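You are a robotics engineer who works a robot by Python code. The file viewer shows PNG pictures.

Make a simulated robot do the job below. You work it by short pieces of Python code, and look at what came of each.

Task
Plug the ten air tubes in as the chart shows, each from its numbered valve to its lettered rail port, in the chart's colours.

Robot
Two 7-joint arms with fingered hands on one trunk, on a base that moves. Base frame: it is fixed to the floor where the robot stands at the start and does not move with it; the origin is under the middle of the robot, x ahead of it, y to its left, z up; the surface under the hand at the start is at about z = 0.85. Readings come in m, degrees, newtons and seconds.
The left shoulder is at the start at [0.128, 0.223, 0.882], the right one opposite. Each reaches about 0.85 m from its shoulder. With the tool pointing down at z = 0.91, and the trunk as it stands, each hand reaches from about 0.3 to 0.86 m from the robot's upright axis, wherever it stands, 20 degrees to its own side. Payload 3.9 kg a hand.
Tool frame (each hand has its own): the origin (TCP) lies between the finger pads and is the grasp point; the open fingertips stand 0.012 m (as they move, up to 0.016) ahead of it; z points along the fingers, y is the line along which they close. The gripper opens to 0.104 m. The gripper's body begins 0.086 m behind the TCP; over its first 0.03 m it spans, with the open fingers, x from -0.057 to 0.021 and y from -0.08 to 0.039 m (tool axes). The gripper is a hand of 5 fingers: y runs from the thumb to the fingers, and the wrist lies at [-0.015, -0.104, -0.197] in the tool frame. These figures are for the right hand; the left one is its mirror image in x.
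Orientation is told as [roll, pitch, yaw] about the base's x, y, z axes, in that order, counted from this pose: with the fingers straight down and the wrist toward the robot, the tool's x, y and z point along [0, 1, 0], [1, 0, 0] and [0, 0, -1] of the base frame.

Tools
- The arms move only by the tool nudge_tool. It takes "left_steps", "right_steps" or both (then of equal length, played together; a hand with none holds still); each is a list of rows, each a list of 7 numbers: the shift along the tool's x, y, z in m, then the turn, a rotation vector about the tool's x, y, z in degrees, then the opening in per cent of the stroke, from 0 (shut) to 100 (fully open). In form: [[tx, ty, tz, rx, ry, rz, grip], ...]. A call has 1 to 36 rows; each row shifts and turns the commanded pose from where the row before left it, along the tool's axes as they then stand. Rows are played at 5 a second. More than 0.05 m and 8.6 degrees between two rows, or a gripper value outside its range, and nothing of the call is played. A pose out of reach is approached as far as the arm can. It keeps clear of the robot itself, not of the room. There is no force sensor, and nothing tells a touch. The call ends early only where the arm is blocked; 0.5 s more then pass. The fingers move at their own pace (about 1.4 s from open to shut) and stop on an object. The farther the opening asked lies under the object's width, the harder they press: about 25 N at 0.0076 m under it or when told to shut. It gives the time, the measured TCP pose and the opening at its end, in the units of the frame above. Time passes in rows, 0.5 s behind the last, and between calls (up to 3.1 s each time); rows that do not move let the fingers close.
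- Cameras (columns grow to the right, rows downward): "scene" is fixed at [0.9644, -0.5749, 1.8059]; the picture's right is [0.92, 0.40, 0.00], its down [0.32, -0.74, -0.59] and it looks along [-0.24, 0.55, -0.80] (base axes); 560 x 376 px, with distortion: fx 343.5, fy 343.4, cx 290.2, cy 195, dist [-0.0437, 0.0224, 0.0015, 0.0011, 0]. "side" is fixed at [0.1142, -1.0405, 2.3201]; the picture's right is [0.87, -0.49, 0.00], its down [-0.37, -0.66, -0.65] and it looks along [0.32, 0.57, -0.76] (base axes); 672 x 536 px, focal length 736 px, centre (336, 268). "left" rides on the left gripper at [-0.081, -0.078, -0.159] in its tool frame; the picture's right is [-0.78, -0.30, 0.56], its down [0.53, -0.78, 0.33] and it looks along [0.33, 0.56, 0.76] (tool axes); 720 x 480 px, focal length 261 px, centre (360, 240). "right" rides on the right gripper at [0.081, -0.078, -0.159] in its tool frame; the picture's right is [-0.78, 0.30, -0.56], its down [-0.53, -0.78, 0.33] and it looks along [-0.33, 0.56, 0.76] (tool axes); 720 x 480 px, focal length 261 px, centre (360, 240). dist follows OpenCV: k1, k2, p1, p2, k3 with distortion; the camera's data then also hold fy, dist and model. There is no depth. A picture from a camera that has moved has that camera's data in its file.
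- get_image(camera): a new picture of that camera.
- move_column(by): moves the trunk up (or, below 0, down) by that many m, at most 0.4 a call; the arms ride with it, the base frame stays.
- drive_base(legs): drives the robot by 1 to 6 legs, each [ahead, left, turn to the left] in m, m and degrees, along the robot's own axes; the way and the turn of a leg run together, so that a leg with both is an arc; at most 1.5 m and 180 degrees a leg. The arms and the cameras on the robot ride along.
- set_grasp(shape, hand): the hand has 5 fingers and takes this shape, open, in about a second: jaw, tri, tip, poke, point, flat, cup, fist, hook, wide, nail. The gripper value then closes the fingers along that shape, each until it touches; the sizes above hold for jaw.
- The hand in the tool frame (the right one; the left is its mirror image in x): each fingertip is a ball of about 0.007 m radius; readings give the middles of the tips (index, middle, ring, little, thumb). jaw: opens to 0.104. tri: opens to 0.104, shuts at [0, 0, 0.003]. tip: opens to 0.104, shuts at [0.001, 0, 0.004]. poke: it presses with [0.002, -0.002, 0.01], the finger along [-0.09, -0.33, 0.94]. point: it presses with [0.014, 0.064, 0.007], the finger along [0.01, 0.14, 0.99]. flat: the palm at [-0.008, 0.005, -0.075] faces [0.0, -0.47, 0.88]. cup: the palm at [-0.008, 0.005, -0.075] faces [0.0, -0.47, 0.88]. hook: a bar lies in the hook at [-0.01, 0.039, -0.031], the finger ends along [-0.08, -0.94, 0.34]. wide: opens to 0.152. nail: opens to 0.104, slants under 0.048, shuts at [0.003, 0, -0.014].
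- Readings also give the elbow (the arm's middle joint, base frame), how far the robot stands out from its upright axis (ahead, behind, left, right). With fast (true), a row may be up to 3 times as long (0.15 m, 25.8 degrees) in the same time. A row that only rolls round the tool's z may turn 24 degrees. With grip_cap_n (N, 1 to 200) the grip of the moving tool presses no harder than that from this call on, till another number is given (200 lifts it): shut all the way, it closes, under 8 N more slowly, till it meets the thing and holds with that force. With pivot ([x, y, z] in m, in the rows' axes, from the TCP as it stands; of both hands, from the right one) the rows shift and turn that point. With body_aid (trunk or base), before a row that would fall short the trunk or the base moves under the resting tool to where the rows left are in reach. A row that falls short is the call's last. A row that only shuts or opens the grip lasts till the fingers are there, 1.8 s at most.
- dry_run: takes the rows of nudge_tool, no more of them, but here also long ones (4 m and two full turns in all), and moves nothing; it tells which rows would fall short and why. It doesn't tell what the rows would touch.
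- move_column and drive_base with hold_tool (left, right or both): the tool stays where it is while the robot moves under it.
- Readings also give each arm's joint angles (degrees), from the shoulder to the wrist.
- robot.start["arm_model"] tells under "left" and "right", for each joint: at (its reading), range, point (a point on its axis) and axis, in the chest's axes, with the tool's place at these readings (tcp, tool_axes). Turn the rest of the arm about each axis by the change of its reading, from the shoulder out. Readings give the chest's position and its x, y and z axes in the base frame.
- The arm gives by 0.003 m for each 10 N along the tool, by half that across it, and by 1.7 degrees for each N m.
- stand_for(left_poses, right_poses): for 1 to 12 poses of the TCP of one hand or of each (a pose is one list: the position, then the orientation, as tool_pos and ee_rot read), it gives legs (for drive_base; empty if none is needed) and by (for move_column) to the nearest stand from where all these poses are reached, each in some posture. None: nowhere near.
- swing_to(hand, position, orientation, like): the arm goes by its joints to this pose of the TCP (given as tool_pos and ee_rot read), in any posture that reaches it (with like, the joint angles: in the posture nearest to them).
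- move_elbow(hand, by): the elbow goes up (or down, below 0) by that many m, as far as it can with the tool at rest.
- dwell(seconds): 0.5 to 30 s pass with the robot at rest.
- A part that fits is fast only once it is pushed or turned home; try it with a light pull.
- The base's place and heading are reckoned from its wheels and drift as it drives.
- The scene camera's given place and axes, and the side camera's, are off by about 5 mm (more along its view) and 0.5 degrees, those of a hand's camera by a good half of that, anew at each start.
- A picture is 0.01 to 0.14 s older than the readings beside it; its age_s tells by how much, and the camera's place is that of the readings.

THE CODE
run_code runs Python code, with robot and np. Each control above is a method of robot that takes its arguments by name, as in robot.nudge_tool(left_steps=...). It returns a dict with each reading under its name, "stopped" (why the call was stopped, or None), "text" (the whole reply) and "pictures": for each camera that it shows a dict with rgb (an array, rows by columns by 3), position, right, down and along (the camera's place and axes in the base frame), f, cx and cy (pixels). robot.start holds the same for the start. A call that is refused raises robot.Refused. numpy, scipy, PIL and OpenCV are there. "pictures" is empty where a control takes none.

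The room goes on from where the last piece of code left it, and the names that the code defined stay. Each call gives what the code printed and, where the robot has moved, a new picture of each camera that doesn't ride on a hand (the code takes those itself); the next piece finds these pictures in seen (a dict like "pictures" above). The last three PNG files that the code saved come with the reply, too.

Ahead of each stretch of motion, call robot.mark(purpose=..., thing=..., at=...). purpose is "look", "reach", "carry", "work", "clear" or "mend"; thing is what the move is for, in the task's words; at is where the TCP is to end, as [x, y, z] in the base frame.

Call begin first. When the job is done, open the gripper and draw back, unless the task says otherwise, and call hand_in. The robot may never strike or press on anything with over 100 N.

Request:
begin()

```text
The code runs in /workdir/runs/start0.
t: 0.0
left_tool_pos: [0.5261, 0.2022, 1.1238]
left_ee_rot: [0.0, 0.1, 0.0]
left_opening: 0.1037
left_shape: jaw
left_fingertips: [[-0.0051, 0.0578, 0.0031], [0.0109, 0.0587, 0.0038], [0.0281, 0.0613, -0.0003], [0.0431, 0.0565, -0.0187], [0.0003, -0.0594, 0.0019]]
left_joint angles: [160.2, 33.0, -70.0, 74.0, 90.1, -115.4, 42.2]
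left_elbow: [0.3232, 0.3866, 1.0889]
right_tool_pos: [0.5707, -0.2299, 1.2013]
right_ee_rot: [0.0, 0.1, 0.1]
right_opening: 0.1036
right_shape: jaw
right_fingertips: [[0.0059, 0.0578, 0.0032], [-0.0116, 0.0593, 0.0034], [-0.0278, 0.0594, -0.0002], [-0.0431, 0.058, -0.0184], [0.0003, -0.0593, 0.0019]]
right_joint angles: [167.0, 16.0, -69.3, 31.2, -104.1, 115.0, -165.3]
right_elbow: [0.3153, -0.2988, 1.1398]
trunk travel left (down, up): [-0.04, 0.352]
robot x, y, heading: [-0.0009, 0.003, 0.0]
stands out: [0.647, 0.459, 0.463, 0.365]
chest position: [0.0954, 0.0002, 0.8981]
chest axes: [[0.9056, -0.0001, -0.4242], [0.0, 1.0, -0.0002], [0.4242, 0.0002, 0.9056]]
at 0 s; pictures: scene, side
```

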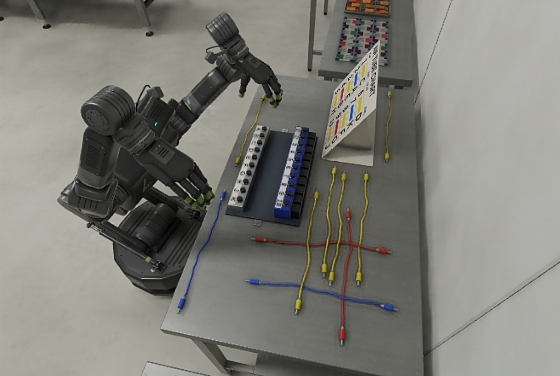

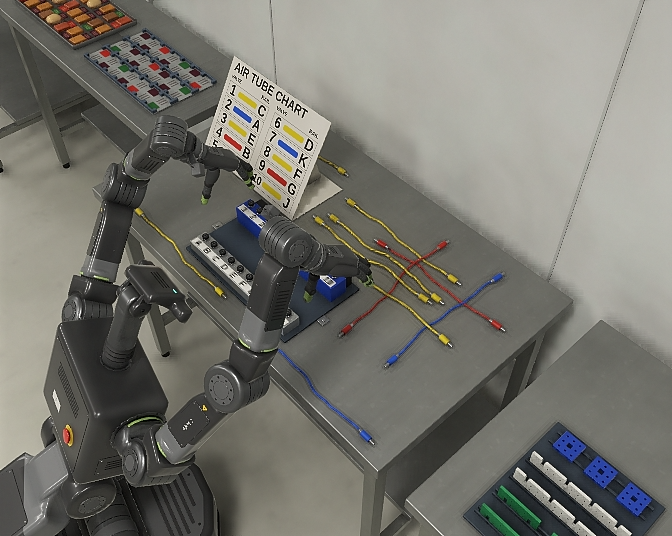

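```python
from PIL import Image
import cv2, json
S=robot.start
print(S.keys())
print(S['arm_model'])
P={}
for c in ['scene','side','left','right']:
    r=robot.get_image(camera=c)
    p=r['pictures'][c]; P[c]=p
    print(c,{k:v for k,v in p.items() if k!='rgb'})
    Image.fromarray(p['rgb']).save(f'{c}_0.png')
def up(p,box=None,s=3,name='z.png'):
    im=Image.fromarray(p['rgb'] if isinstance(p,dict) else p)
    if box: im=im.crop(box)
    im=im.resize((int(im.width*s),int(im.height*s)),Image.LANCZOS); im.save(name); return im
up(P['side'],(120,40,560,480),3,'a.png')
up(P['left'],None,2,'b.png')
up(P['right'],None,2,'c.png')
```

```text
dict_keys(['stopped', 'text', 't', 'left_tool_pos', 'left_ee_rot', 'left_opening', 'left_shape', 'left_fingertips', 'left_joint angles', 'left_elbow', 'right_tool_pos', 'right_ee_rot', 'right_opening', 'right_shape', 'right_fingertips', 'right_joint angles', 'right_elbow', 'trunk travel left (down, up)', 'robot x, y, heading', 'stands out', 'chest position', 'chest axes', 'pictures', 'arm_model'])
{'left': {'at': [160.24, 33.03, -69.99, 73.98, 90.07, -115.39, 42.19], 'range': [[-66.0, 170.0], [-23.0, 147.0], [-147.0, 147.0], [2.0, 144.0], [-164.0, 164.0], [-115.0, 115.0], [-172.0, 172.0]], 'point': [[0.0367, 0.1533, -0.0003], [0.0367, 0.2228, -0.0003], [0.0642, 0.2764, 0.0773], [0.1256, 0.3856, 0.2705], [0.1252, 0.3417, 0.359], [0.1113, 0.2169, 0.5218], [0.16, 0.2169, 0.4962]], 'axis': [[0.0001, -1.0, -0.0002], [-0.9423, -0.0002, 0.3347], [-0.2806, -0.545, -0.7901], [0.9479, -0.2868, -0.1388], [0.0676, 0.6068, -0.7919], [-0.3125, -0.7409, -0.5944], [-0.885, -0.0003, 0.4657]], 'slides': [False, False, False, False, False, False, False], 'tcp': [0.2899, 0.202, 0.388], 'tool_axes': [[-0.0003, 1.0, 0.0001], [0.9045, 0.0002, 0.4265], [0.4265,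 0.0002, -0.9045]]}, 'right': {'at': [166.96, 16.04, -69.35, 31.18, -104.07, 115.01, -165.34], 'range': [[-66.0, 170.0], [-23.0, 147.0], [-147.0, 147.0], [2.0, 144.0], [-164.0, 164.0], [-115.0, 115.0], [-172.0, 172.0]], 'point': [[0.0367, -0.1538, -0.0004], [0.0367, -0.2233, -0.0004], [0.0577, -0.2504, 0.0917], [0.1009, -0.2958, 0.3132], [0.1113, -0.2919, 0.4114], [0.1183, -0.2448, 0.6114], [0.167, -0.2448, 0.5858]], 'axis': [[0.0001, -1.0, -0.0002], [0.975, 0.0001, -0.222], [0.2134, -0.2764, 0.937], [-0.934, -0.3391, 0.1127], [0.0342, 0.229, 0.9728], [-0.1179, 0.9675, -0.2236], [0.8849, 0.0002, -0.4658]], 'slides': [False, False, False, False, False, False, False], 'tcp': [0.2969, -0.2298, 0.4775], 'tool_axes': [[-0.0001, 1.0, 0.0003], [0.9046, 0.0, 0.4263], [0.4263, 0.0003, -0.9046]]}}
scene {'position': array([ 0.9644, -0.5749,  1.8059]), 'right': array([0.9177, 0.3973, 0.    ]), 'down': array([ 0.3196, -0.7382, -0.5941]), 'along': array([-0.236 ,  0.5452, -0.8044]), 'f': 343.5, 'cx': 290.2, 'cy': 195.0, 'fy': 343.4, 'dist': array([-0.0437,  0.0224,  0.0015,  0.0011,  0.    ]), 'model': 'radial', 'age_s': 0.024}
side {'position': array([ 0.1142, -1.0405,  2.3201]), 'right': array([ 0.8689, -0.495 ,  0.    ]), 'down': array([-0.3741, -0.6567, -0.6548]), 'along': array([ 0.3241,  0.569 , -0.7558]), 'f': 736.3, 'cx': 336.0, 'cy': 268.0, 'age_s': 0.017}
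left {'position': array([0.4475, 0.1228, 1.2836]), 'right': array([-0.2972, -0.7755, -0.557 ]), 'down': array([-0.7769,  0.5356, -0.3311]), 'along': array([ 0.555 ,  0.3343, -0.7617]), 'f': 260.9, 'cx': 360.0, 'cy': 240.0, 'age_s': 0.03}
right {'position': array([ 0.4922, -0.1474,  1.3606]), 'right': array([ 0.2969, -0.7753,  0.5575]), 'down': array([-0.7773, -0.5353, -0.3306]), 'along': array([ 0.5547, -0.3351, -0.7616]), 'f': 260.9, 'cx': 360.0, 'cy': 240.0, 'age_s': 0.02}
at 0 s; pictures: a.png, b.png, c.png
```

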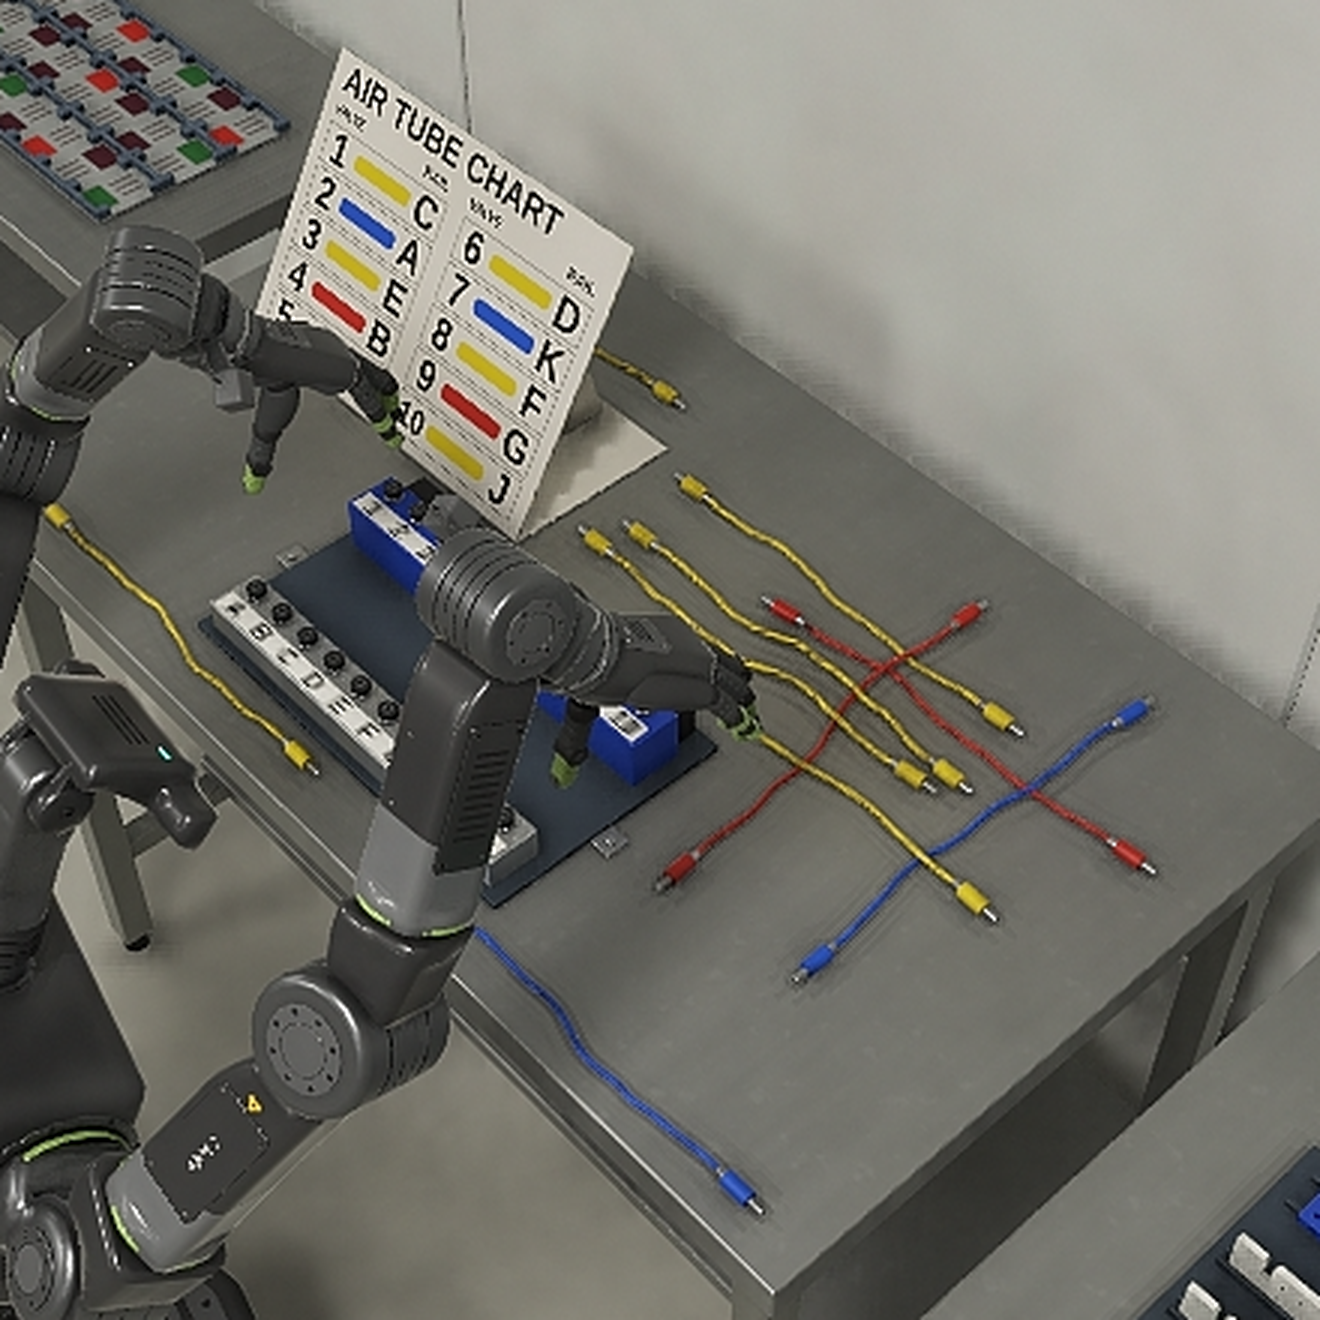

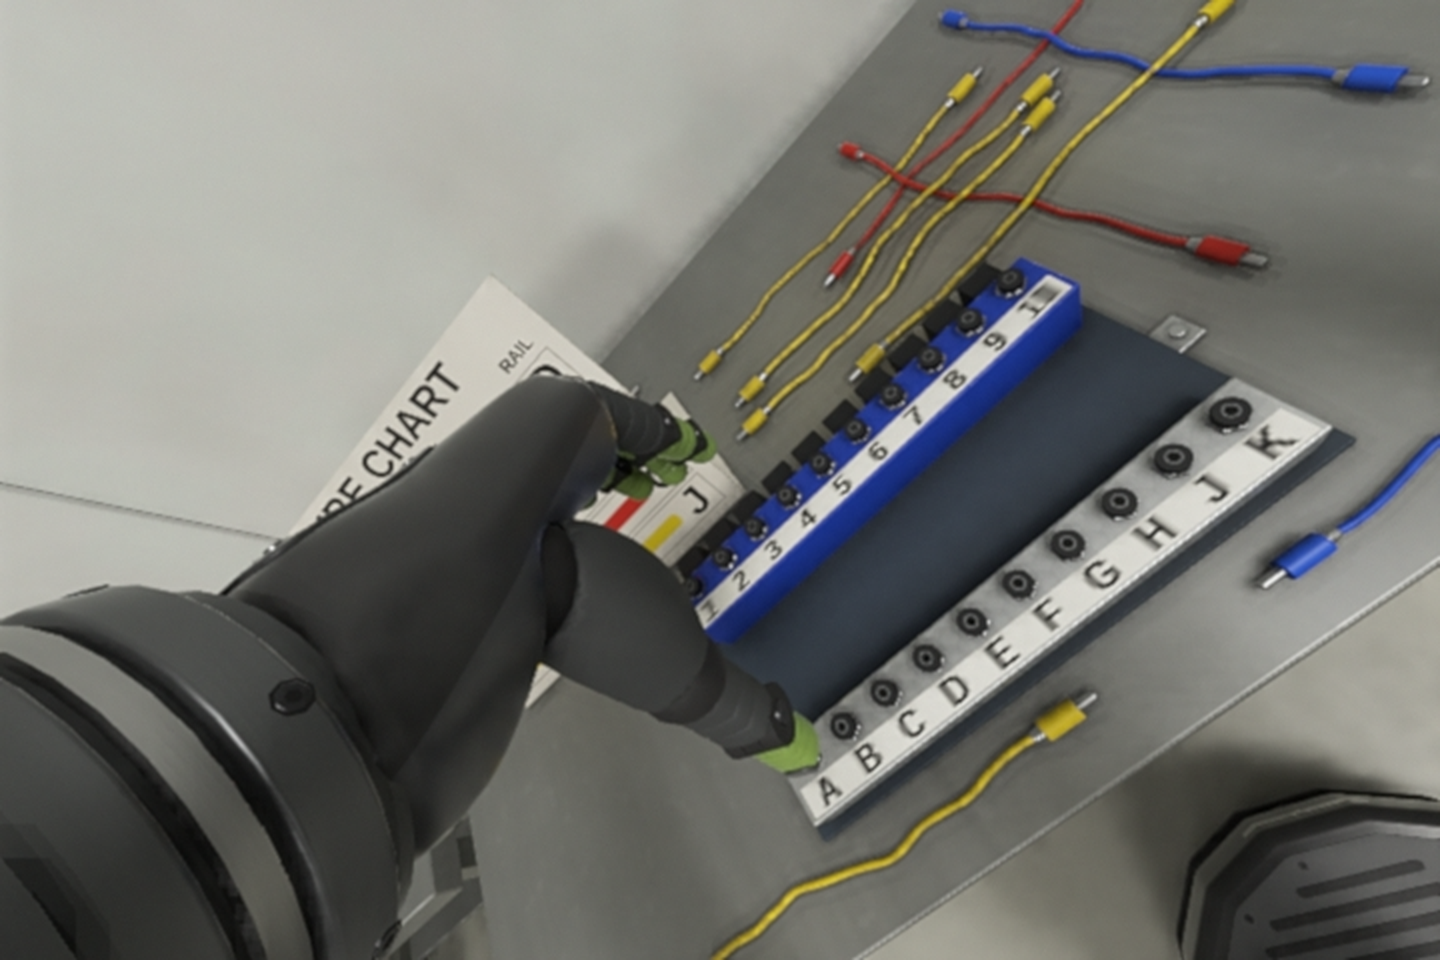

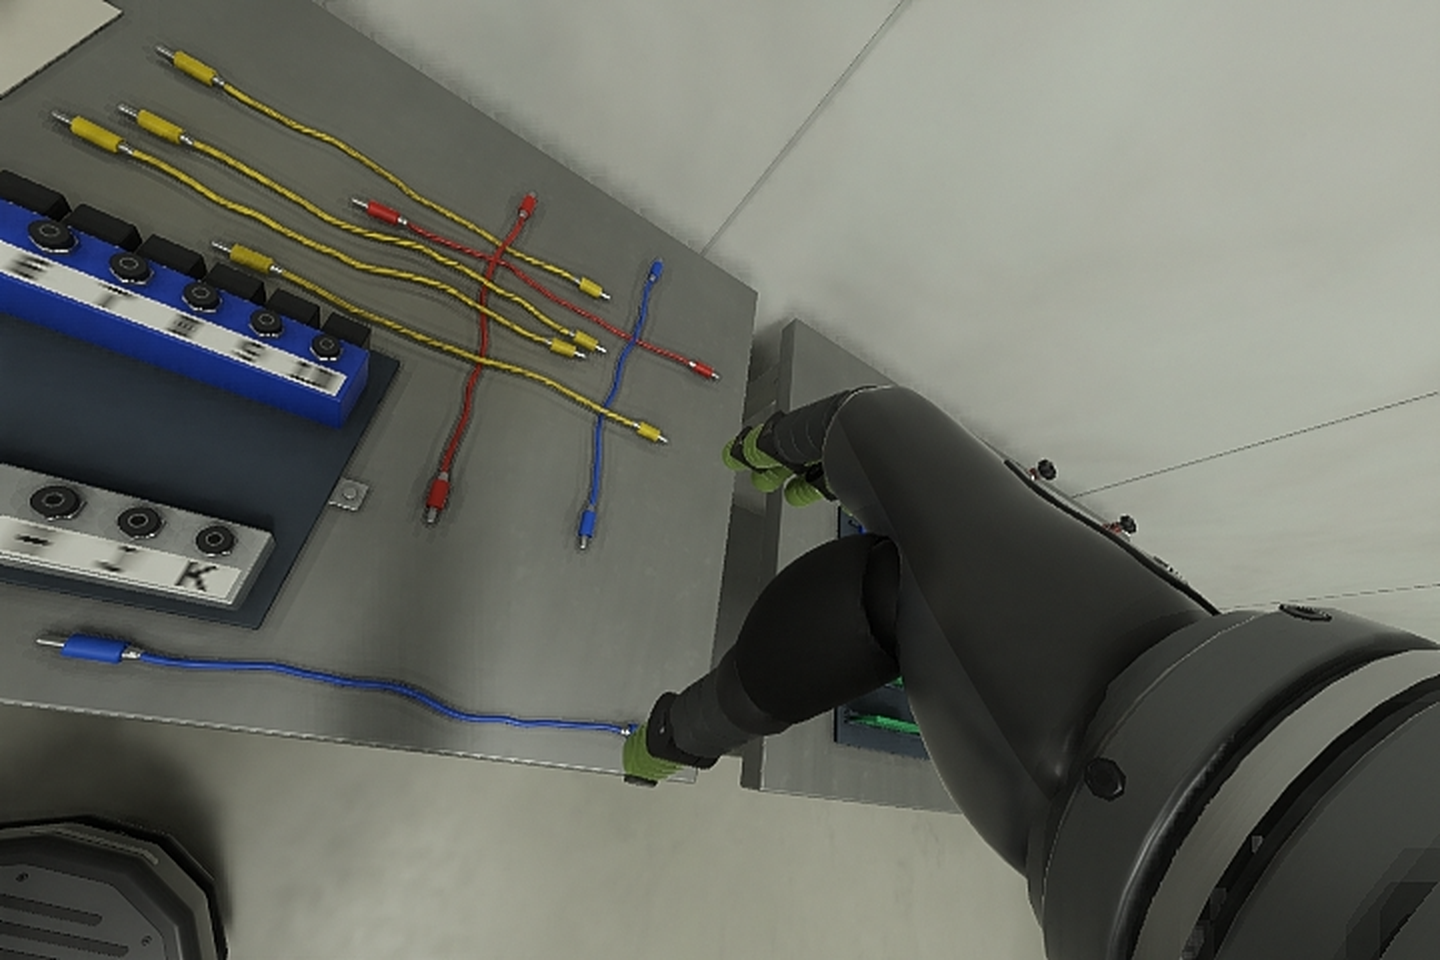

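```python
up(P['scene'],(300,30,420,180),8,'a.png')
up(P['scene'],(160,70,430,360),4.5,'b.png')
up(P['left'],(330,0,720,440),3,'c.png')
```

```text
at 0 s; pictures: a.png, b.png, c.png
```

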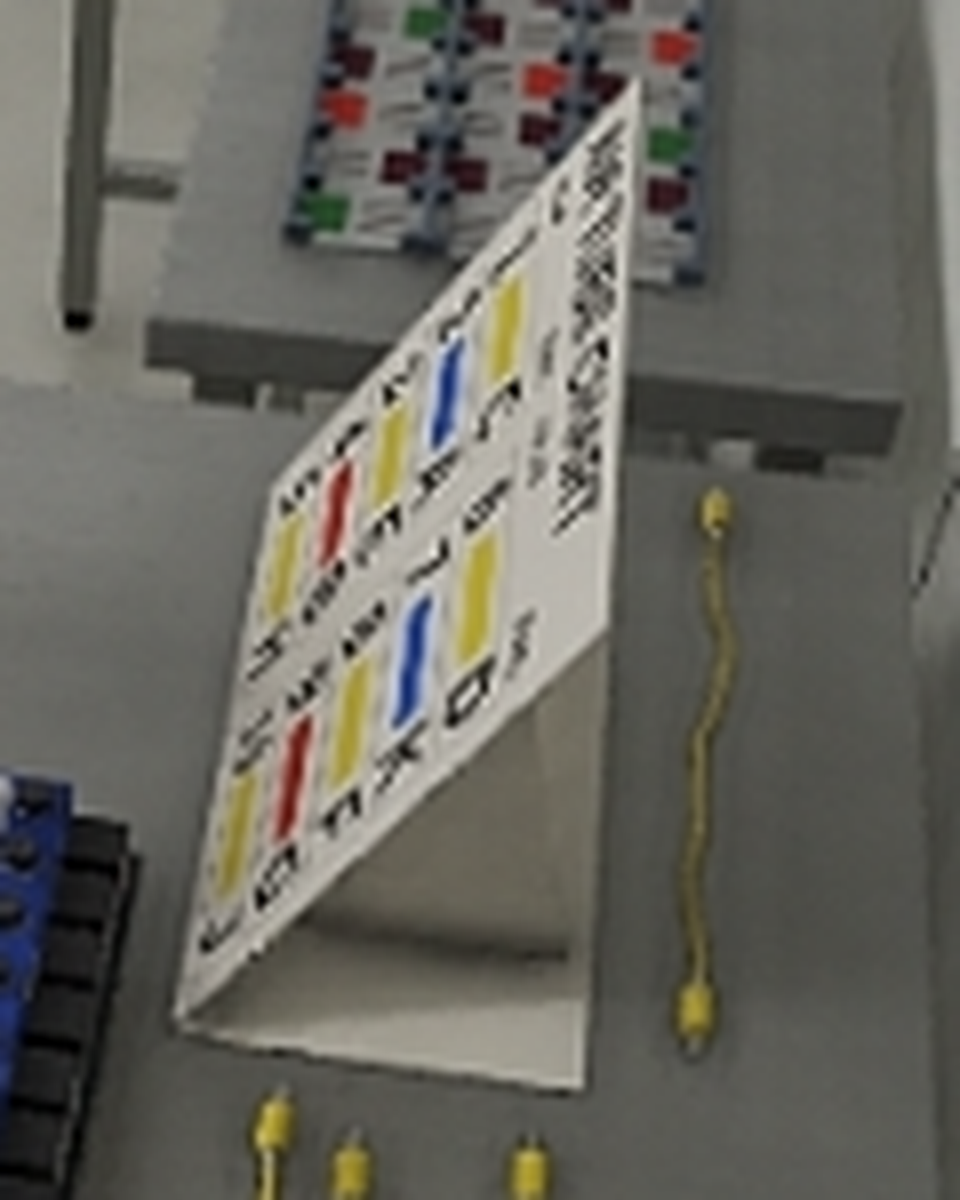

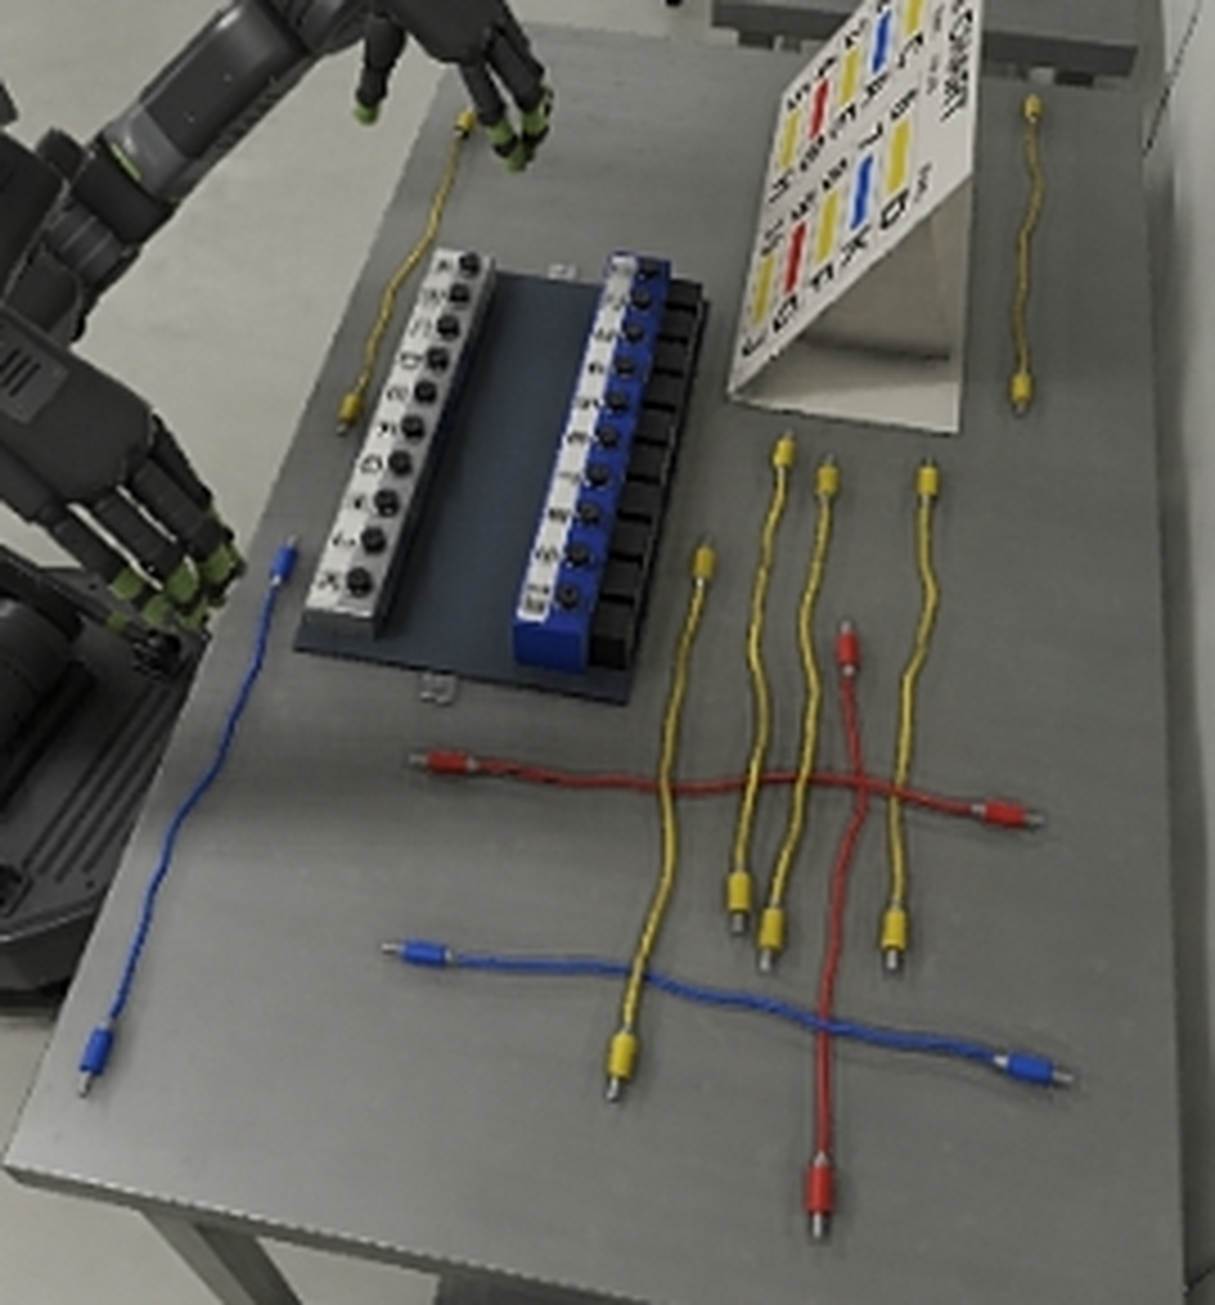

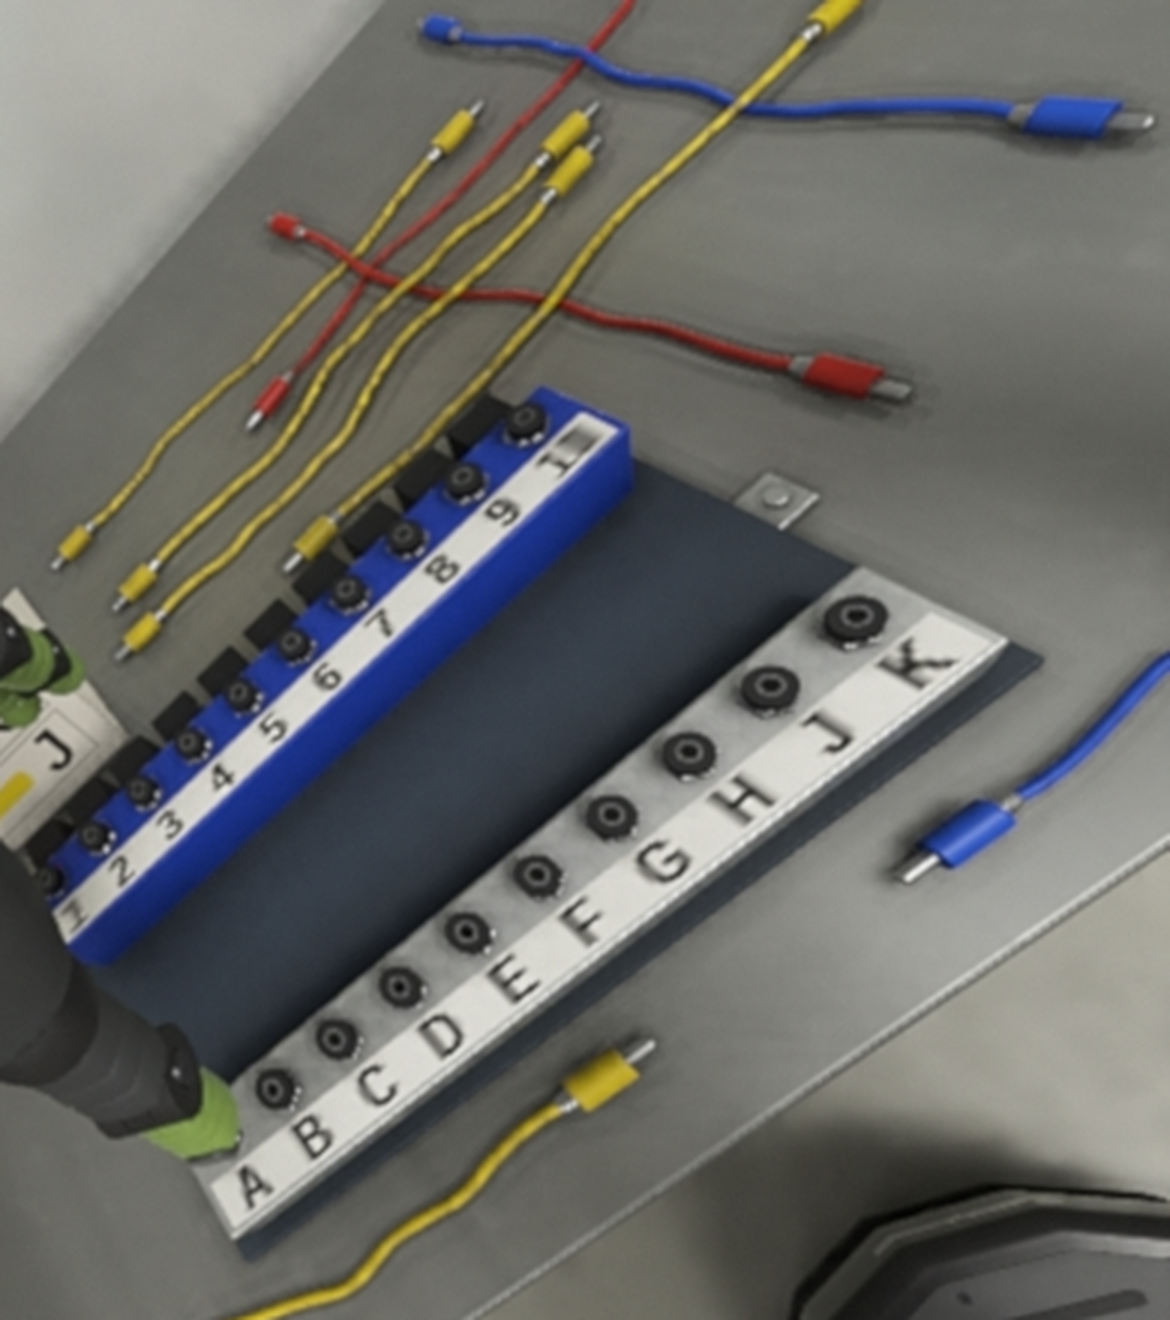

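```python
import time
from PIL import ImageDraw
from scipy.spatial.transform import Rotation as Ro
from scipy.optimize import least_squares
np.set_printoptions(precision=4,suppress=True,linewidth=160)
def proj(p,X):
    X=np.atleast_2d(np.array(X,float)); d=X-p['position']
    z=d@p['along']; x=d@p['right']/z; y=d@p['down']/z
    if 'dist' in p:
        k1,k2,p1,p2,k3=p['dist']; r2=x*x+y*y; k=1+k1*r2+k2*r2*r2+k3*r2**3
        x,y=x*k+2*p1*x*y+p2*(r2+2*x*x), y*k+p1*(r2+2*y*y)+2*p2*x*y
    return np.stack([p['cx']+p['f']*x,p['cy']+p.get('fy',p['f'])*y],1)
def ray(p,uv):
    x=(uv[0]-p['cx'])/p['f']; y=(uv[1]-p['cy'])/p.get('fy',p['f'])
    if 'dist' in p:
        x,y=cv2.undistortPoints(np.array([[[x,y]]],float),np.eye(3),np.array(p['dist']))[0,0]
    d=p['along']+x*p['right']+y*p['down']; return d/np.linalg.norm(d)
def onz(p,uv,z):
    d=ray(p,uv); return p['position']+d*(z-p['position'][2])/d[2]
def tri(obs):
    A=np.zeros((3,3));b=np.zeros(3)
    for p,uv in obs:
        d=ray(p,uv);M=np.eye(3)-np.outer(d,d);A+=M;b+=M@p['position']
    X=np.linalg.solve(A,b)
    r=least_squares(lambda X:np.concatenate([proj(p,X)[0]-uv for p,uv in obs]),X)
    return r.x,r.fun
def zoom(p,box,s,name,pts=None,grid=10,lines=None,gamma=1.0):
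    a=p['rgb']
    if gamma!=1: a=(255*(a/255.)**gamma).astype(np.uint8)
    box=[int(round(b)) for b in box]
    im=Image.fromarray(a).crop(box); im=im.resize((int(im.width*s),int(im.height*s)),Image.BICUBIC)
    d=ImageDraw.Draw(im)
    if grid:
        for u in range((box[0]//grid+1)*grid,box[2],grid):
            d.line([((u-box[0])*s,0),((u-box[0])*s,6)],fill=(0,255,255)); d.text(((u-box[0])*s+2,6),str(u),fill=(0,255,255))
        for v in range((box[1]//grid+1)*grid,box[3],grid):
            d.line([(0,(v-box[1])*s),(6,(v-box[1])*s)],fill=(0,255,255)); d.text((8,(v-box[1])*s-5),str(v),fill=(0,255,255))
    if pts is not None:
        for u,v in pts:
            x=(u-box[0])*s;y=(v-box[1])*s; d.line([(x-4,y),(x+4,y)],fill=(255,0,255)); d.line([(x,y-4),(x,y+4)],fill=(255,0,255))
    if lines is not None:
        for L in lines:
            d.line([((u-box[0])*s,(v-box[1])*s) for u,v in L],fill=(0,255,0))
    if name: im.save(name)
    return im
zoom(P['right'],(0,10,200,340),5,'a.png',gamma=.7)
zoom(P['left'],(400,110,660,400),5,'b.png',gamma=.7)
zoom(P['scene'],(220,115,325,230),10,'c.png',gamma=.7)
```

```text
at 0 s; pictures: a.png, b.png, c.png
```

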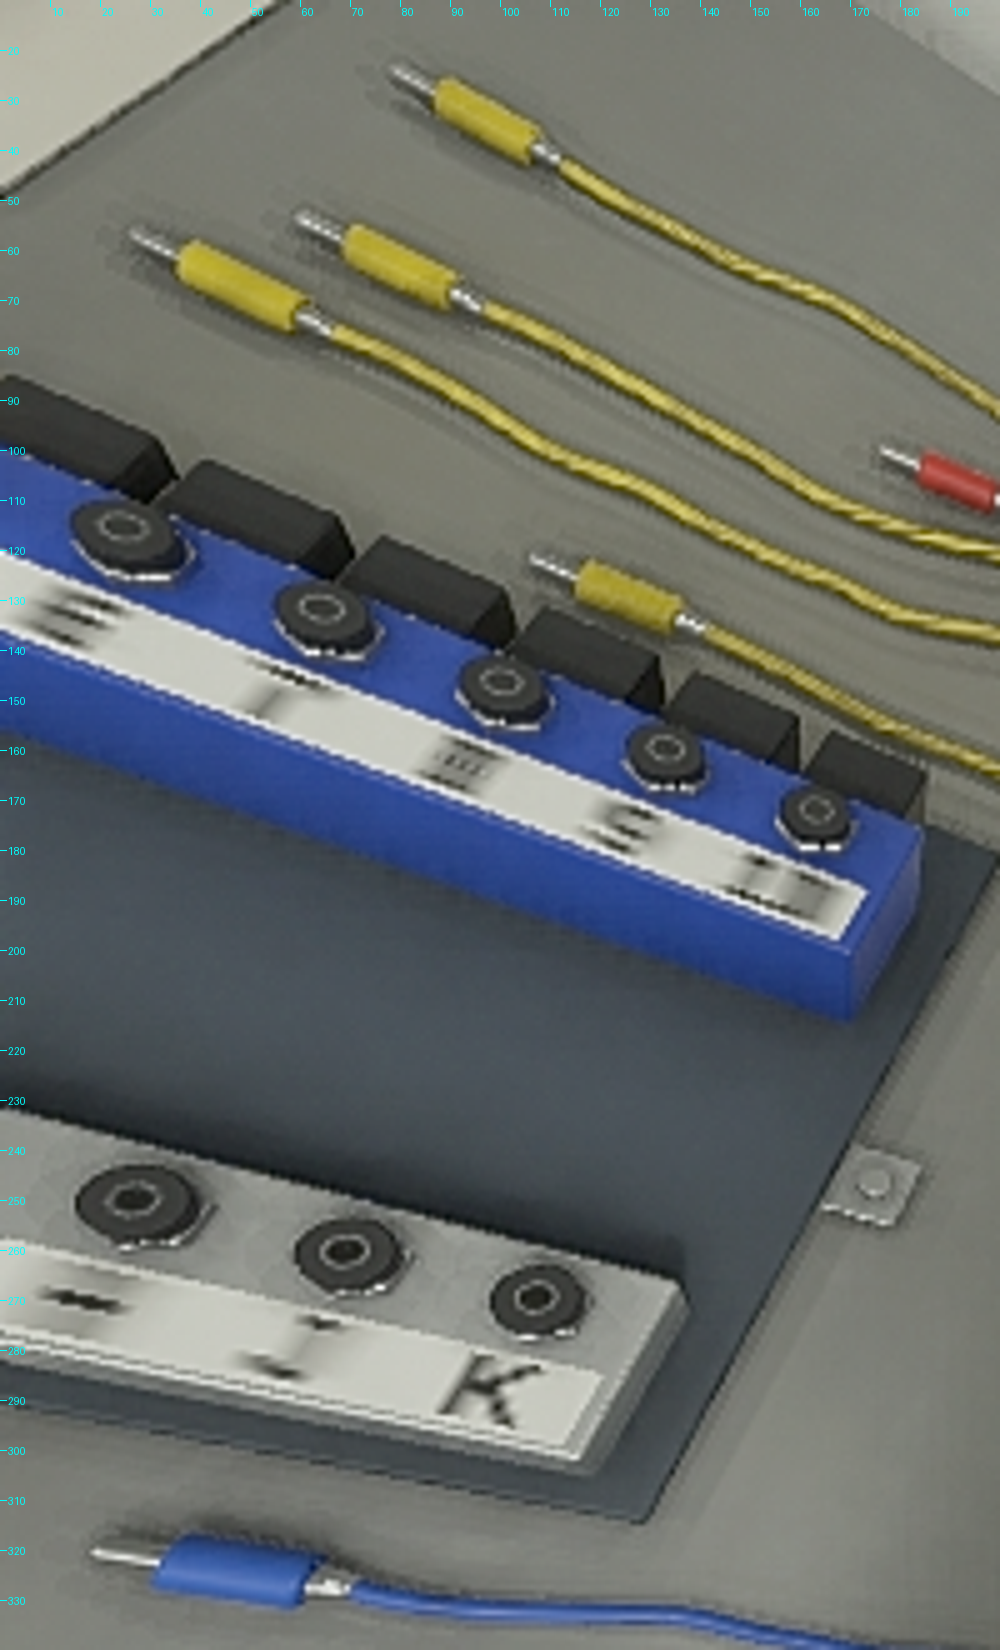

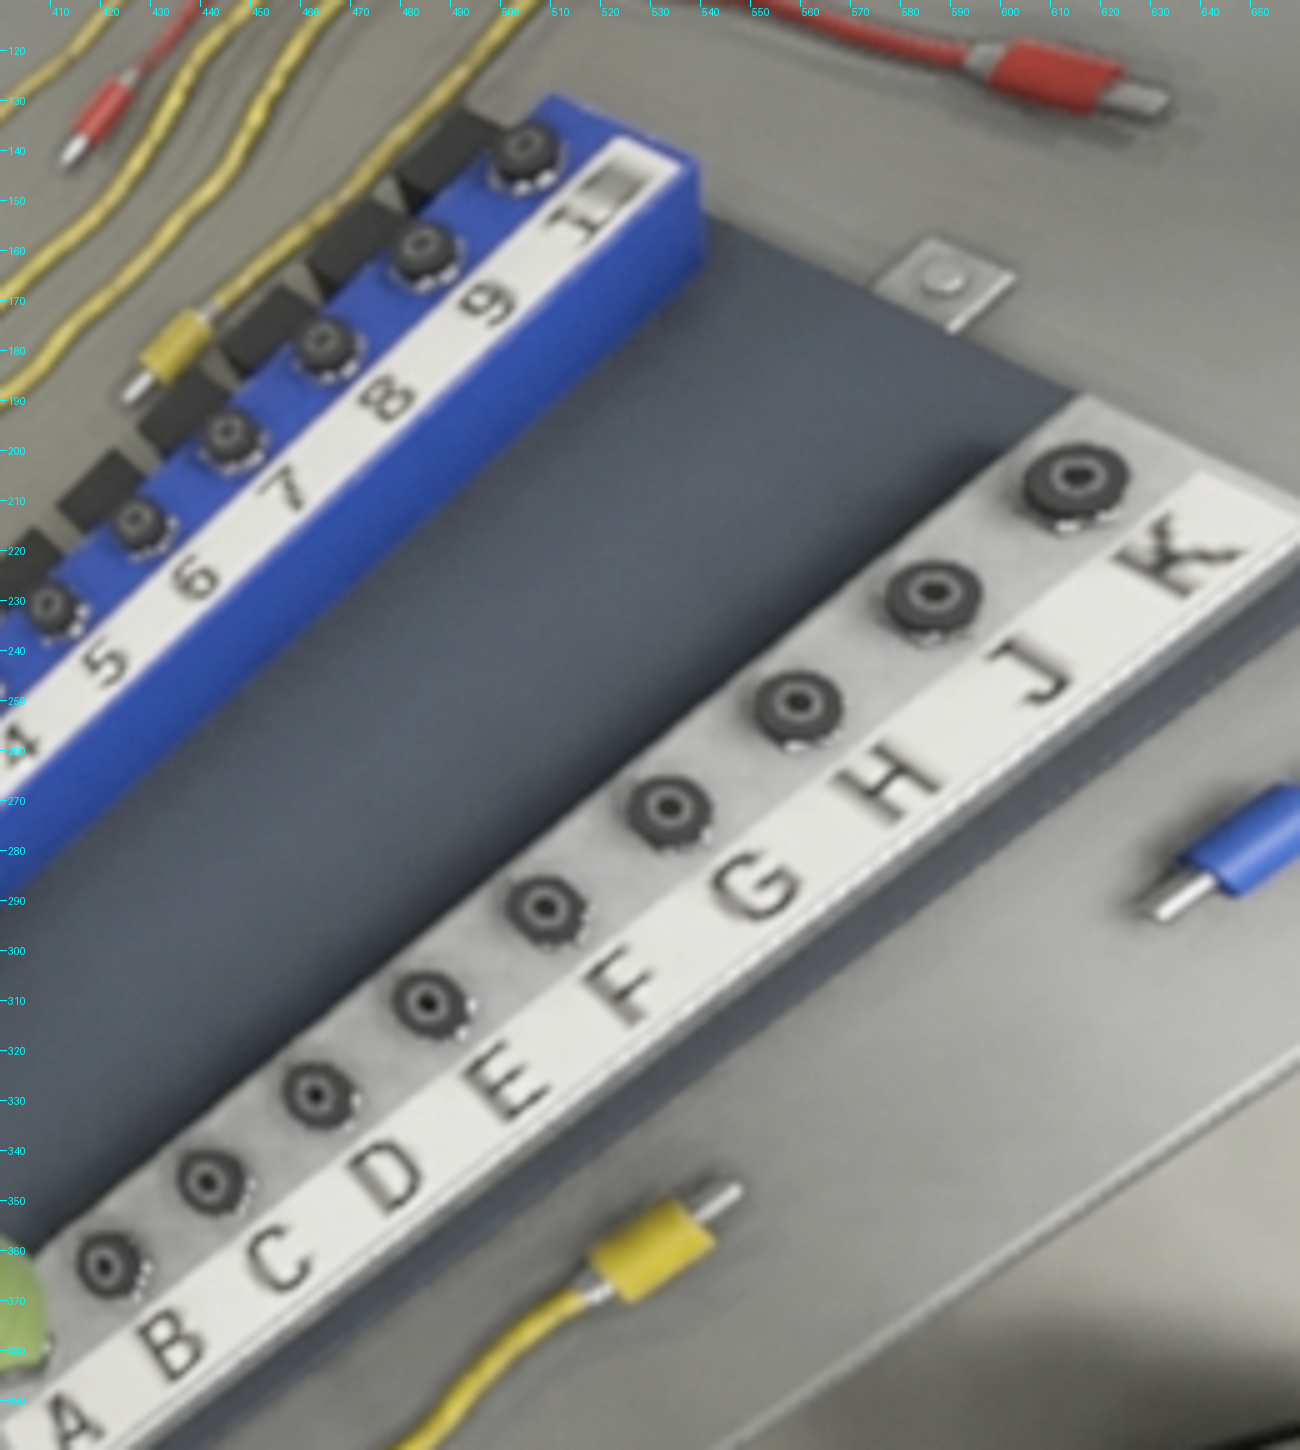

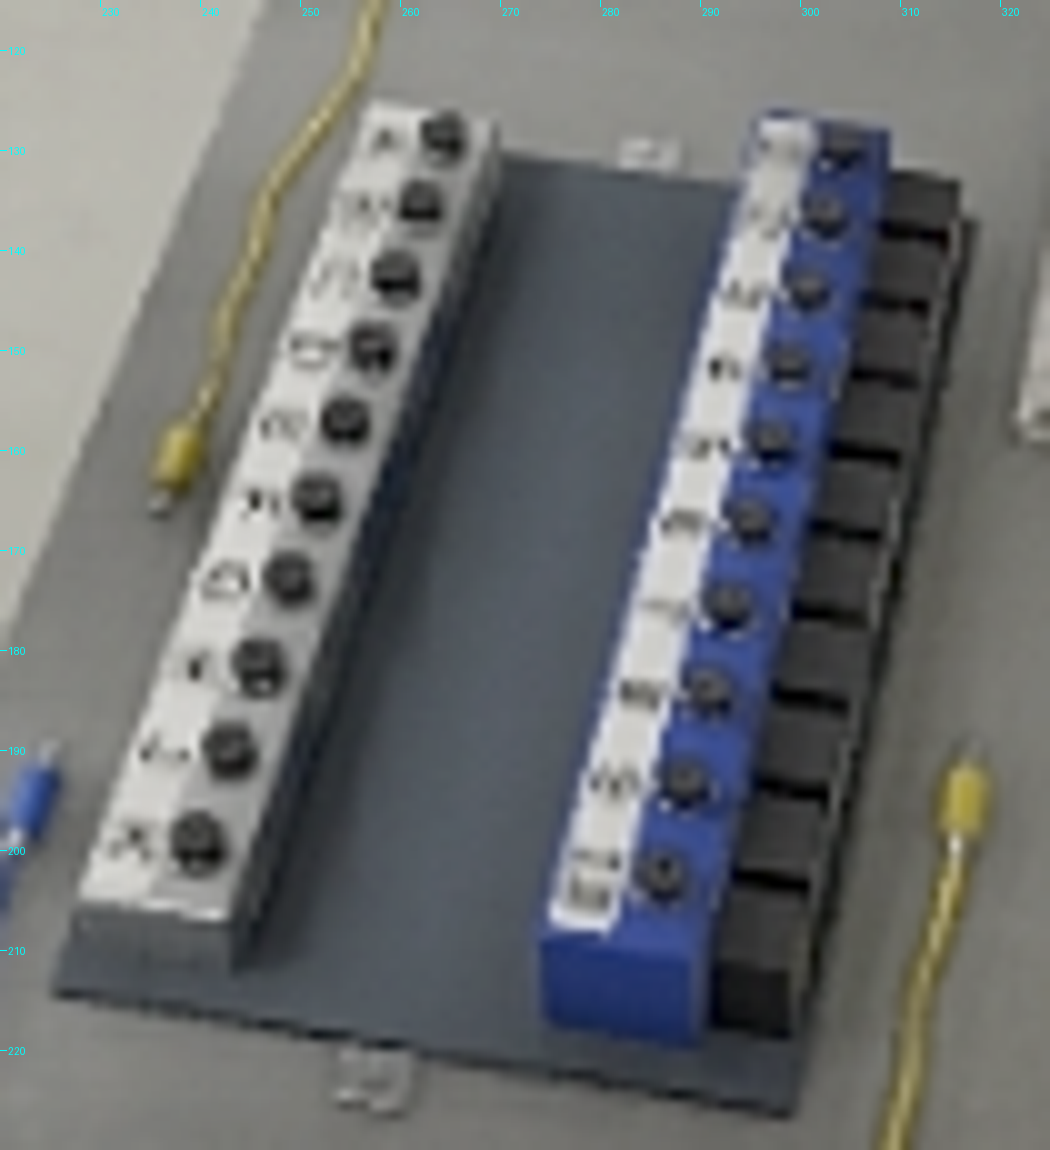

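```python
O={}
def add(n,c,uv): O.setdefault(n,{})[c]=np.array(uv,float)
for n,(x,y) in {'6':(122,527),'7':(322,608),'8':(502,681),'9':(665,747),'10':(816,810),'H':(135,1199),'J':(346,1251),'K':(536,1297),'scr':(874,1183)}.items(): add(n,'right',(x/5,10+y/5))
for n,(x,y) in {'5':(47,605),'6':(135,520),'7':(226,432),'8':(322,341),'9':(421,245),'10':(525,147),'K':(1078,476),'J':(934,592),'H':(798,702),'G':(669,807),'F':(545,907),'E':(427,1003),'D':(315,1096),'C':(208,1183),'B':(104,1266),'scr':(942,277)}.items(): add(n,'left',(400+x/5,110+y/5))
for n,(x,y) in {'A':(443,135),'B':(421,203),'C':(396,274),'D':(371,349),'E':(345,420),'F':(317,498),'G':(289,579),'H':(260,665),'J':(230,750),'K':(198,841),'1':(842,148),'2':(825,215),'3':(808,288),'4':(790,362),'5':(771,440),'6':(750,521),'7':(728,605),'8':(708,690),'9':(686,783),'10':(661,873),'scr':(372,1075)}.items(): add(n,'scene',(220+x/10,115+y/10))
for n,o in O.items():
    if len(o)>1:
        X,e=tri([(P[c],uv) for c,uv in o.items()]); print(n,X,e.round(1))
        if 'left' in o and 'right' in o: 
            X,e=tri([(P[c],uv) for c,uv in o.items() if c!='scene']); print('    LR',X,e.round(1))
zoom(P['side'],(320,180,520,390),6,'a.png',gamma=.8)
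zoom(P['right'],(160,80,380,290),6,'b.png',gamma=.8)
zoom(P['scene'],(235,160,410,355),7,'c.png',gamma=.8)
```

```text
6 [0.6729 0.1556 0.9246] [ 0.9 -0.4  1.5  1.3  1.8 -3.9]
    LR [0.6729 0.1556 0.926 ] [ 0.4 -1.2  1.2  1. ]
7 [0.6816 0.1186 0.9241] [ 1.  -0.4  1.6  1.4  2.2 -3.8]
    LR [0.6816 0.1188 0.9257] [ 0.4 -1.3  1.2  1. ]
8 [0.6901 0.0816 0.9239] [ 1.1 -0.4  1.5  1.4  2.2 -3.6]
    LR [0.6898 0.0819 0.9259] [ 0.4 -1.3  1.1  0.9]
9 [0.6986 0.0445 0.9238] [ 1.5 -0.3  1.4  1.5  2.3 -3.9]
    LR [0.6978 0.045  0.9268] [ 0.4 -1.4  1.1  0.9]
10 [0.7069 0.0071 0.9234] [ 1.4 -0.5  1.6  1.5  2.5 -3.4]
    LR [0.7061 0.0079 0.9262] [ 0.5 -1.5  1.1  1. ]
H [0.5389 0.048  0.9029] [ 1.4 -1.   1.2  2.   2.1 -3.9]
    LR [0.539  0.0481 0.9055] [ 0.4 -1.8  1.1  1.3]
J [0.5473 0.0109 0.9026] [ 1.6 -1.1  1.2  2.   2.2 -3.7]
    LR [0.5472 0.0114 0.9055] [ 0.5 -1.9  1.1  1.4]
K [ 0.5557 -0.0263  0.9025] [ 1.8 -1.1  1.2  2.1  2.4 -3.8]
    LR [ 0.5555 -0.0254  0.906 ] [ 0.5 -2.   1.   1.3]
scr [ 0.6355 -0.0611  0.8554] [ 1.8 -0.9  1.6  1.9  3.1 -2.9]
    LR [ 0.6347 -0.0595  0.86  ] [ 0.5 -2.   1.1  1.2]
5 [0.6691 0.1926 0.9194] [ 1.6  0.3  2.8 -2.3]
G [0.5346 0.0829 0.8925] [ 0.9  0.3  3.1 -0.9]
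F [0.526  0.121  0.8924] [ 1.   0.3  3.1 -1.1]
E [0.5173 0.1592 0.8921] [ 1.   0.3  2.9 -1.2]
D [0.5085 0.1977 0.8897] [ 1.1  0.3  2.9 -1.4]
C [0.4996 0.2354 0.8912] [ 1.1  0.3  2.8 -1.5]
B [0.4911 0.2733 0.8921] [ 1.1  0.2  2.6 -1.7]
at 0 s; pictures: a.png, b.png, c.png
```

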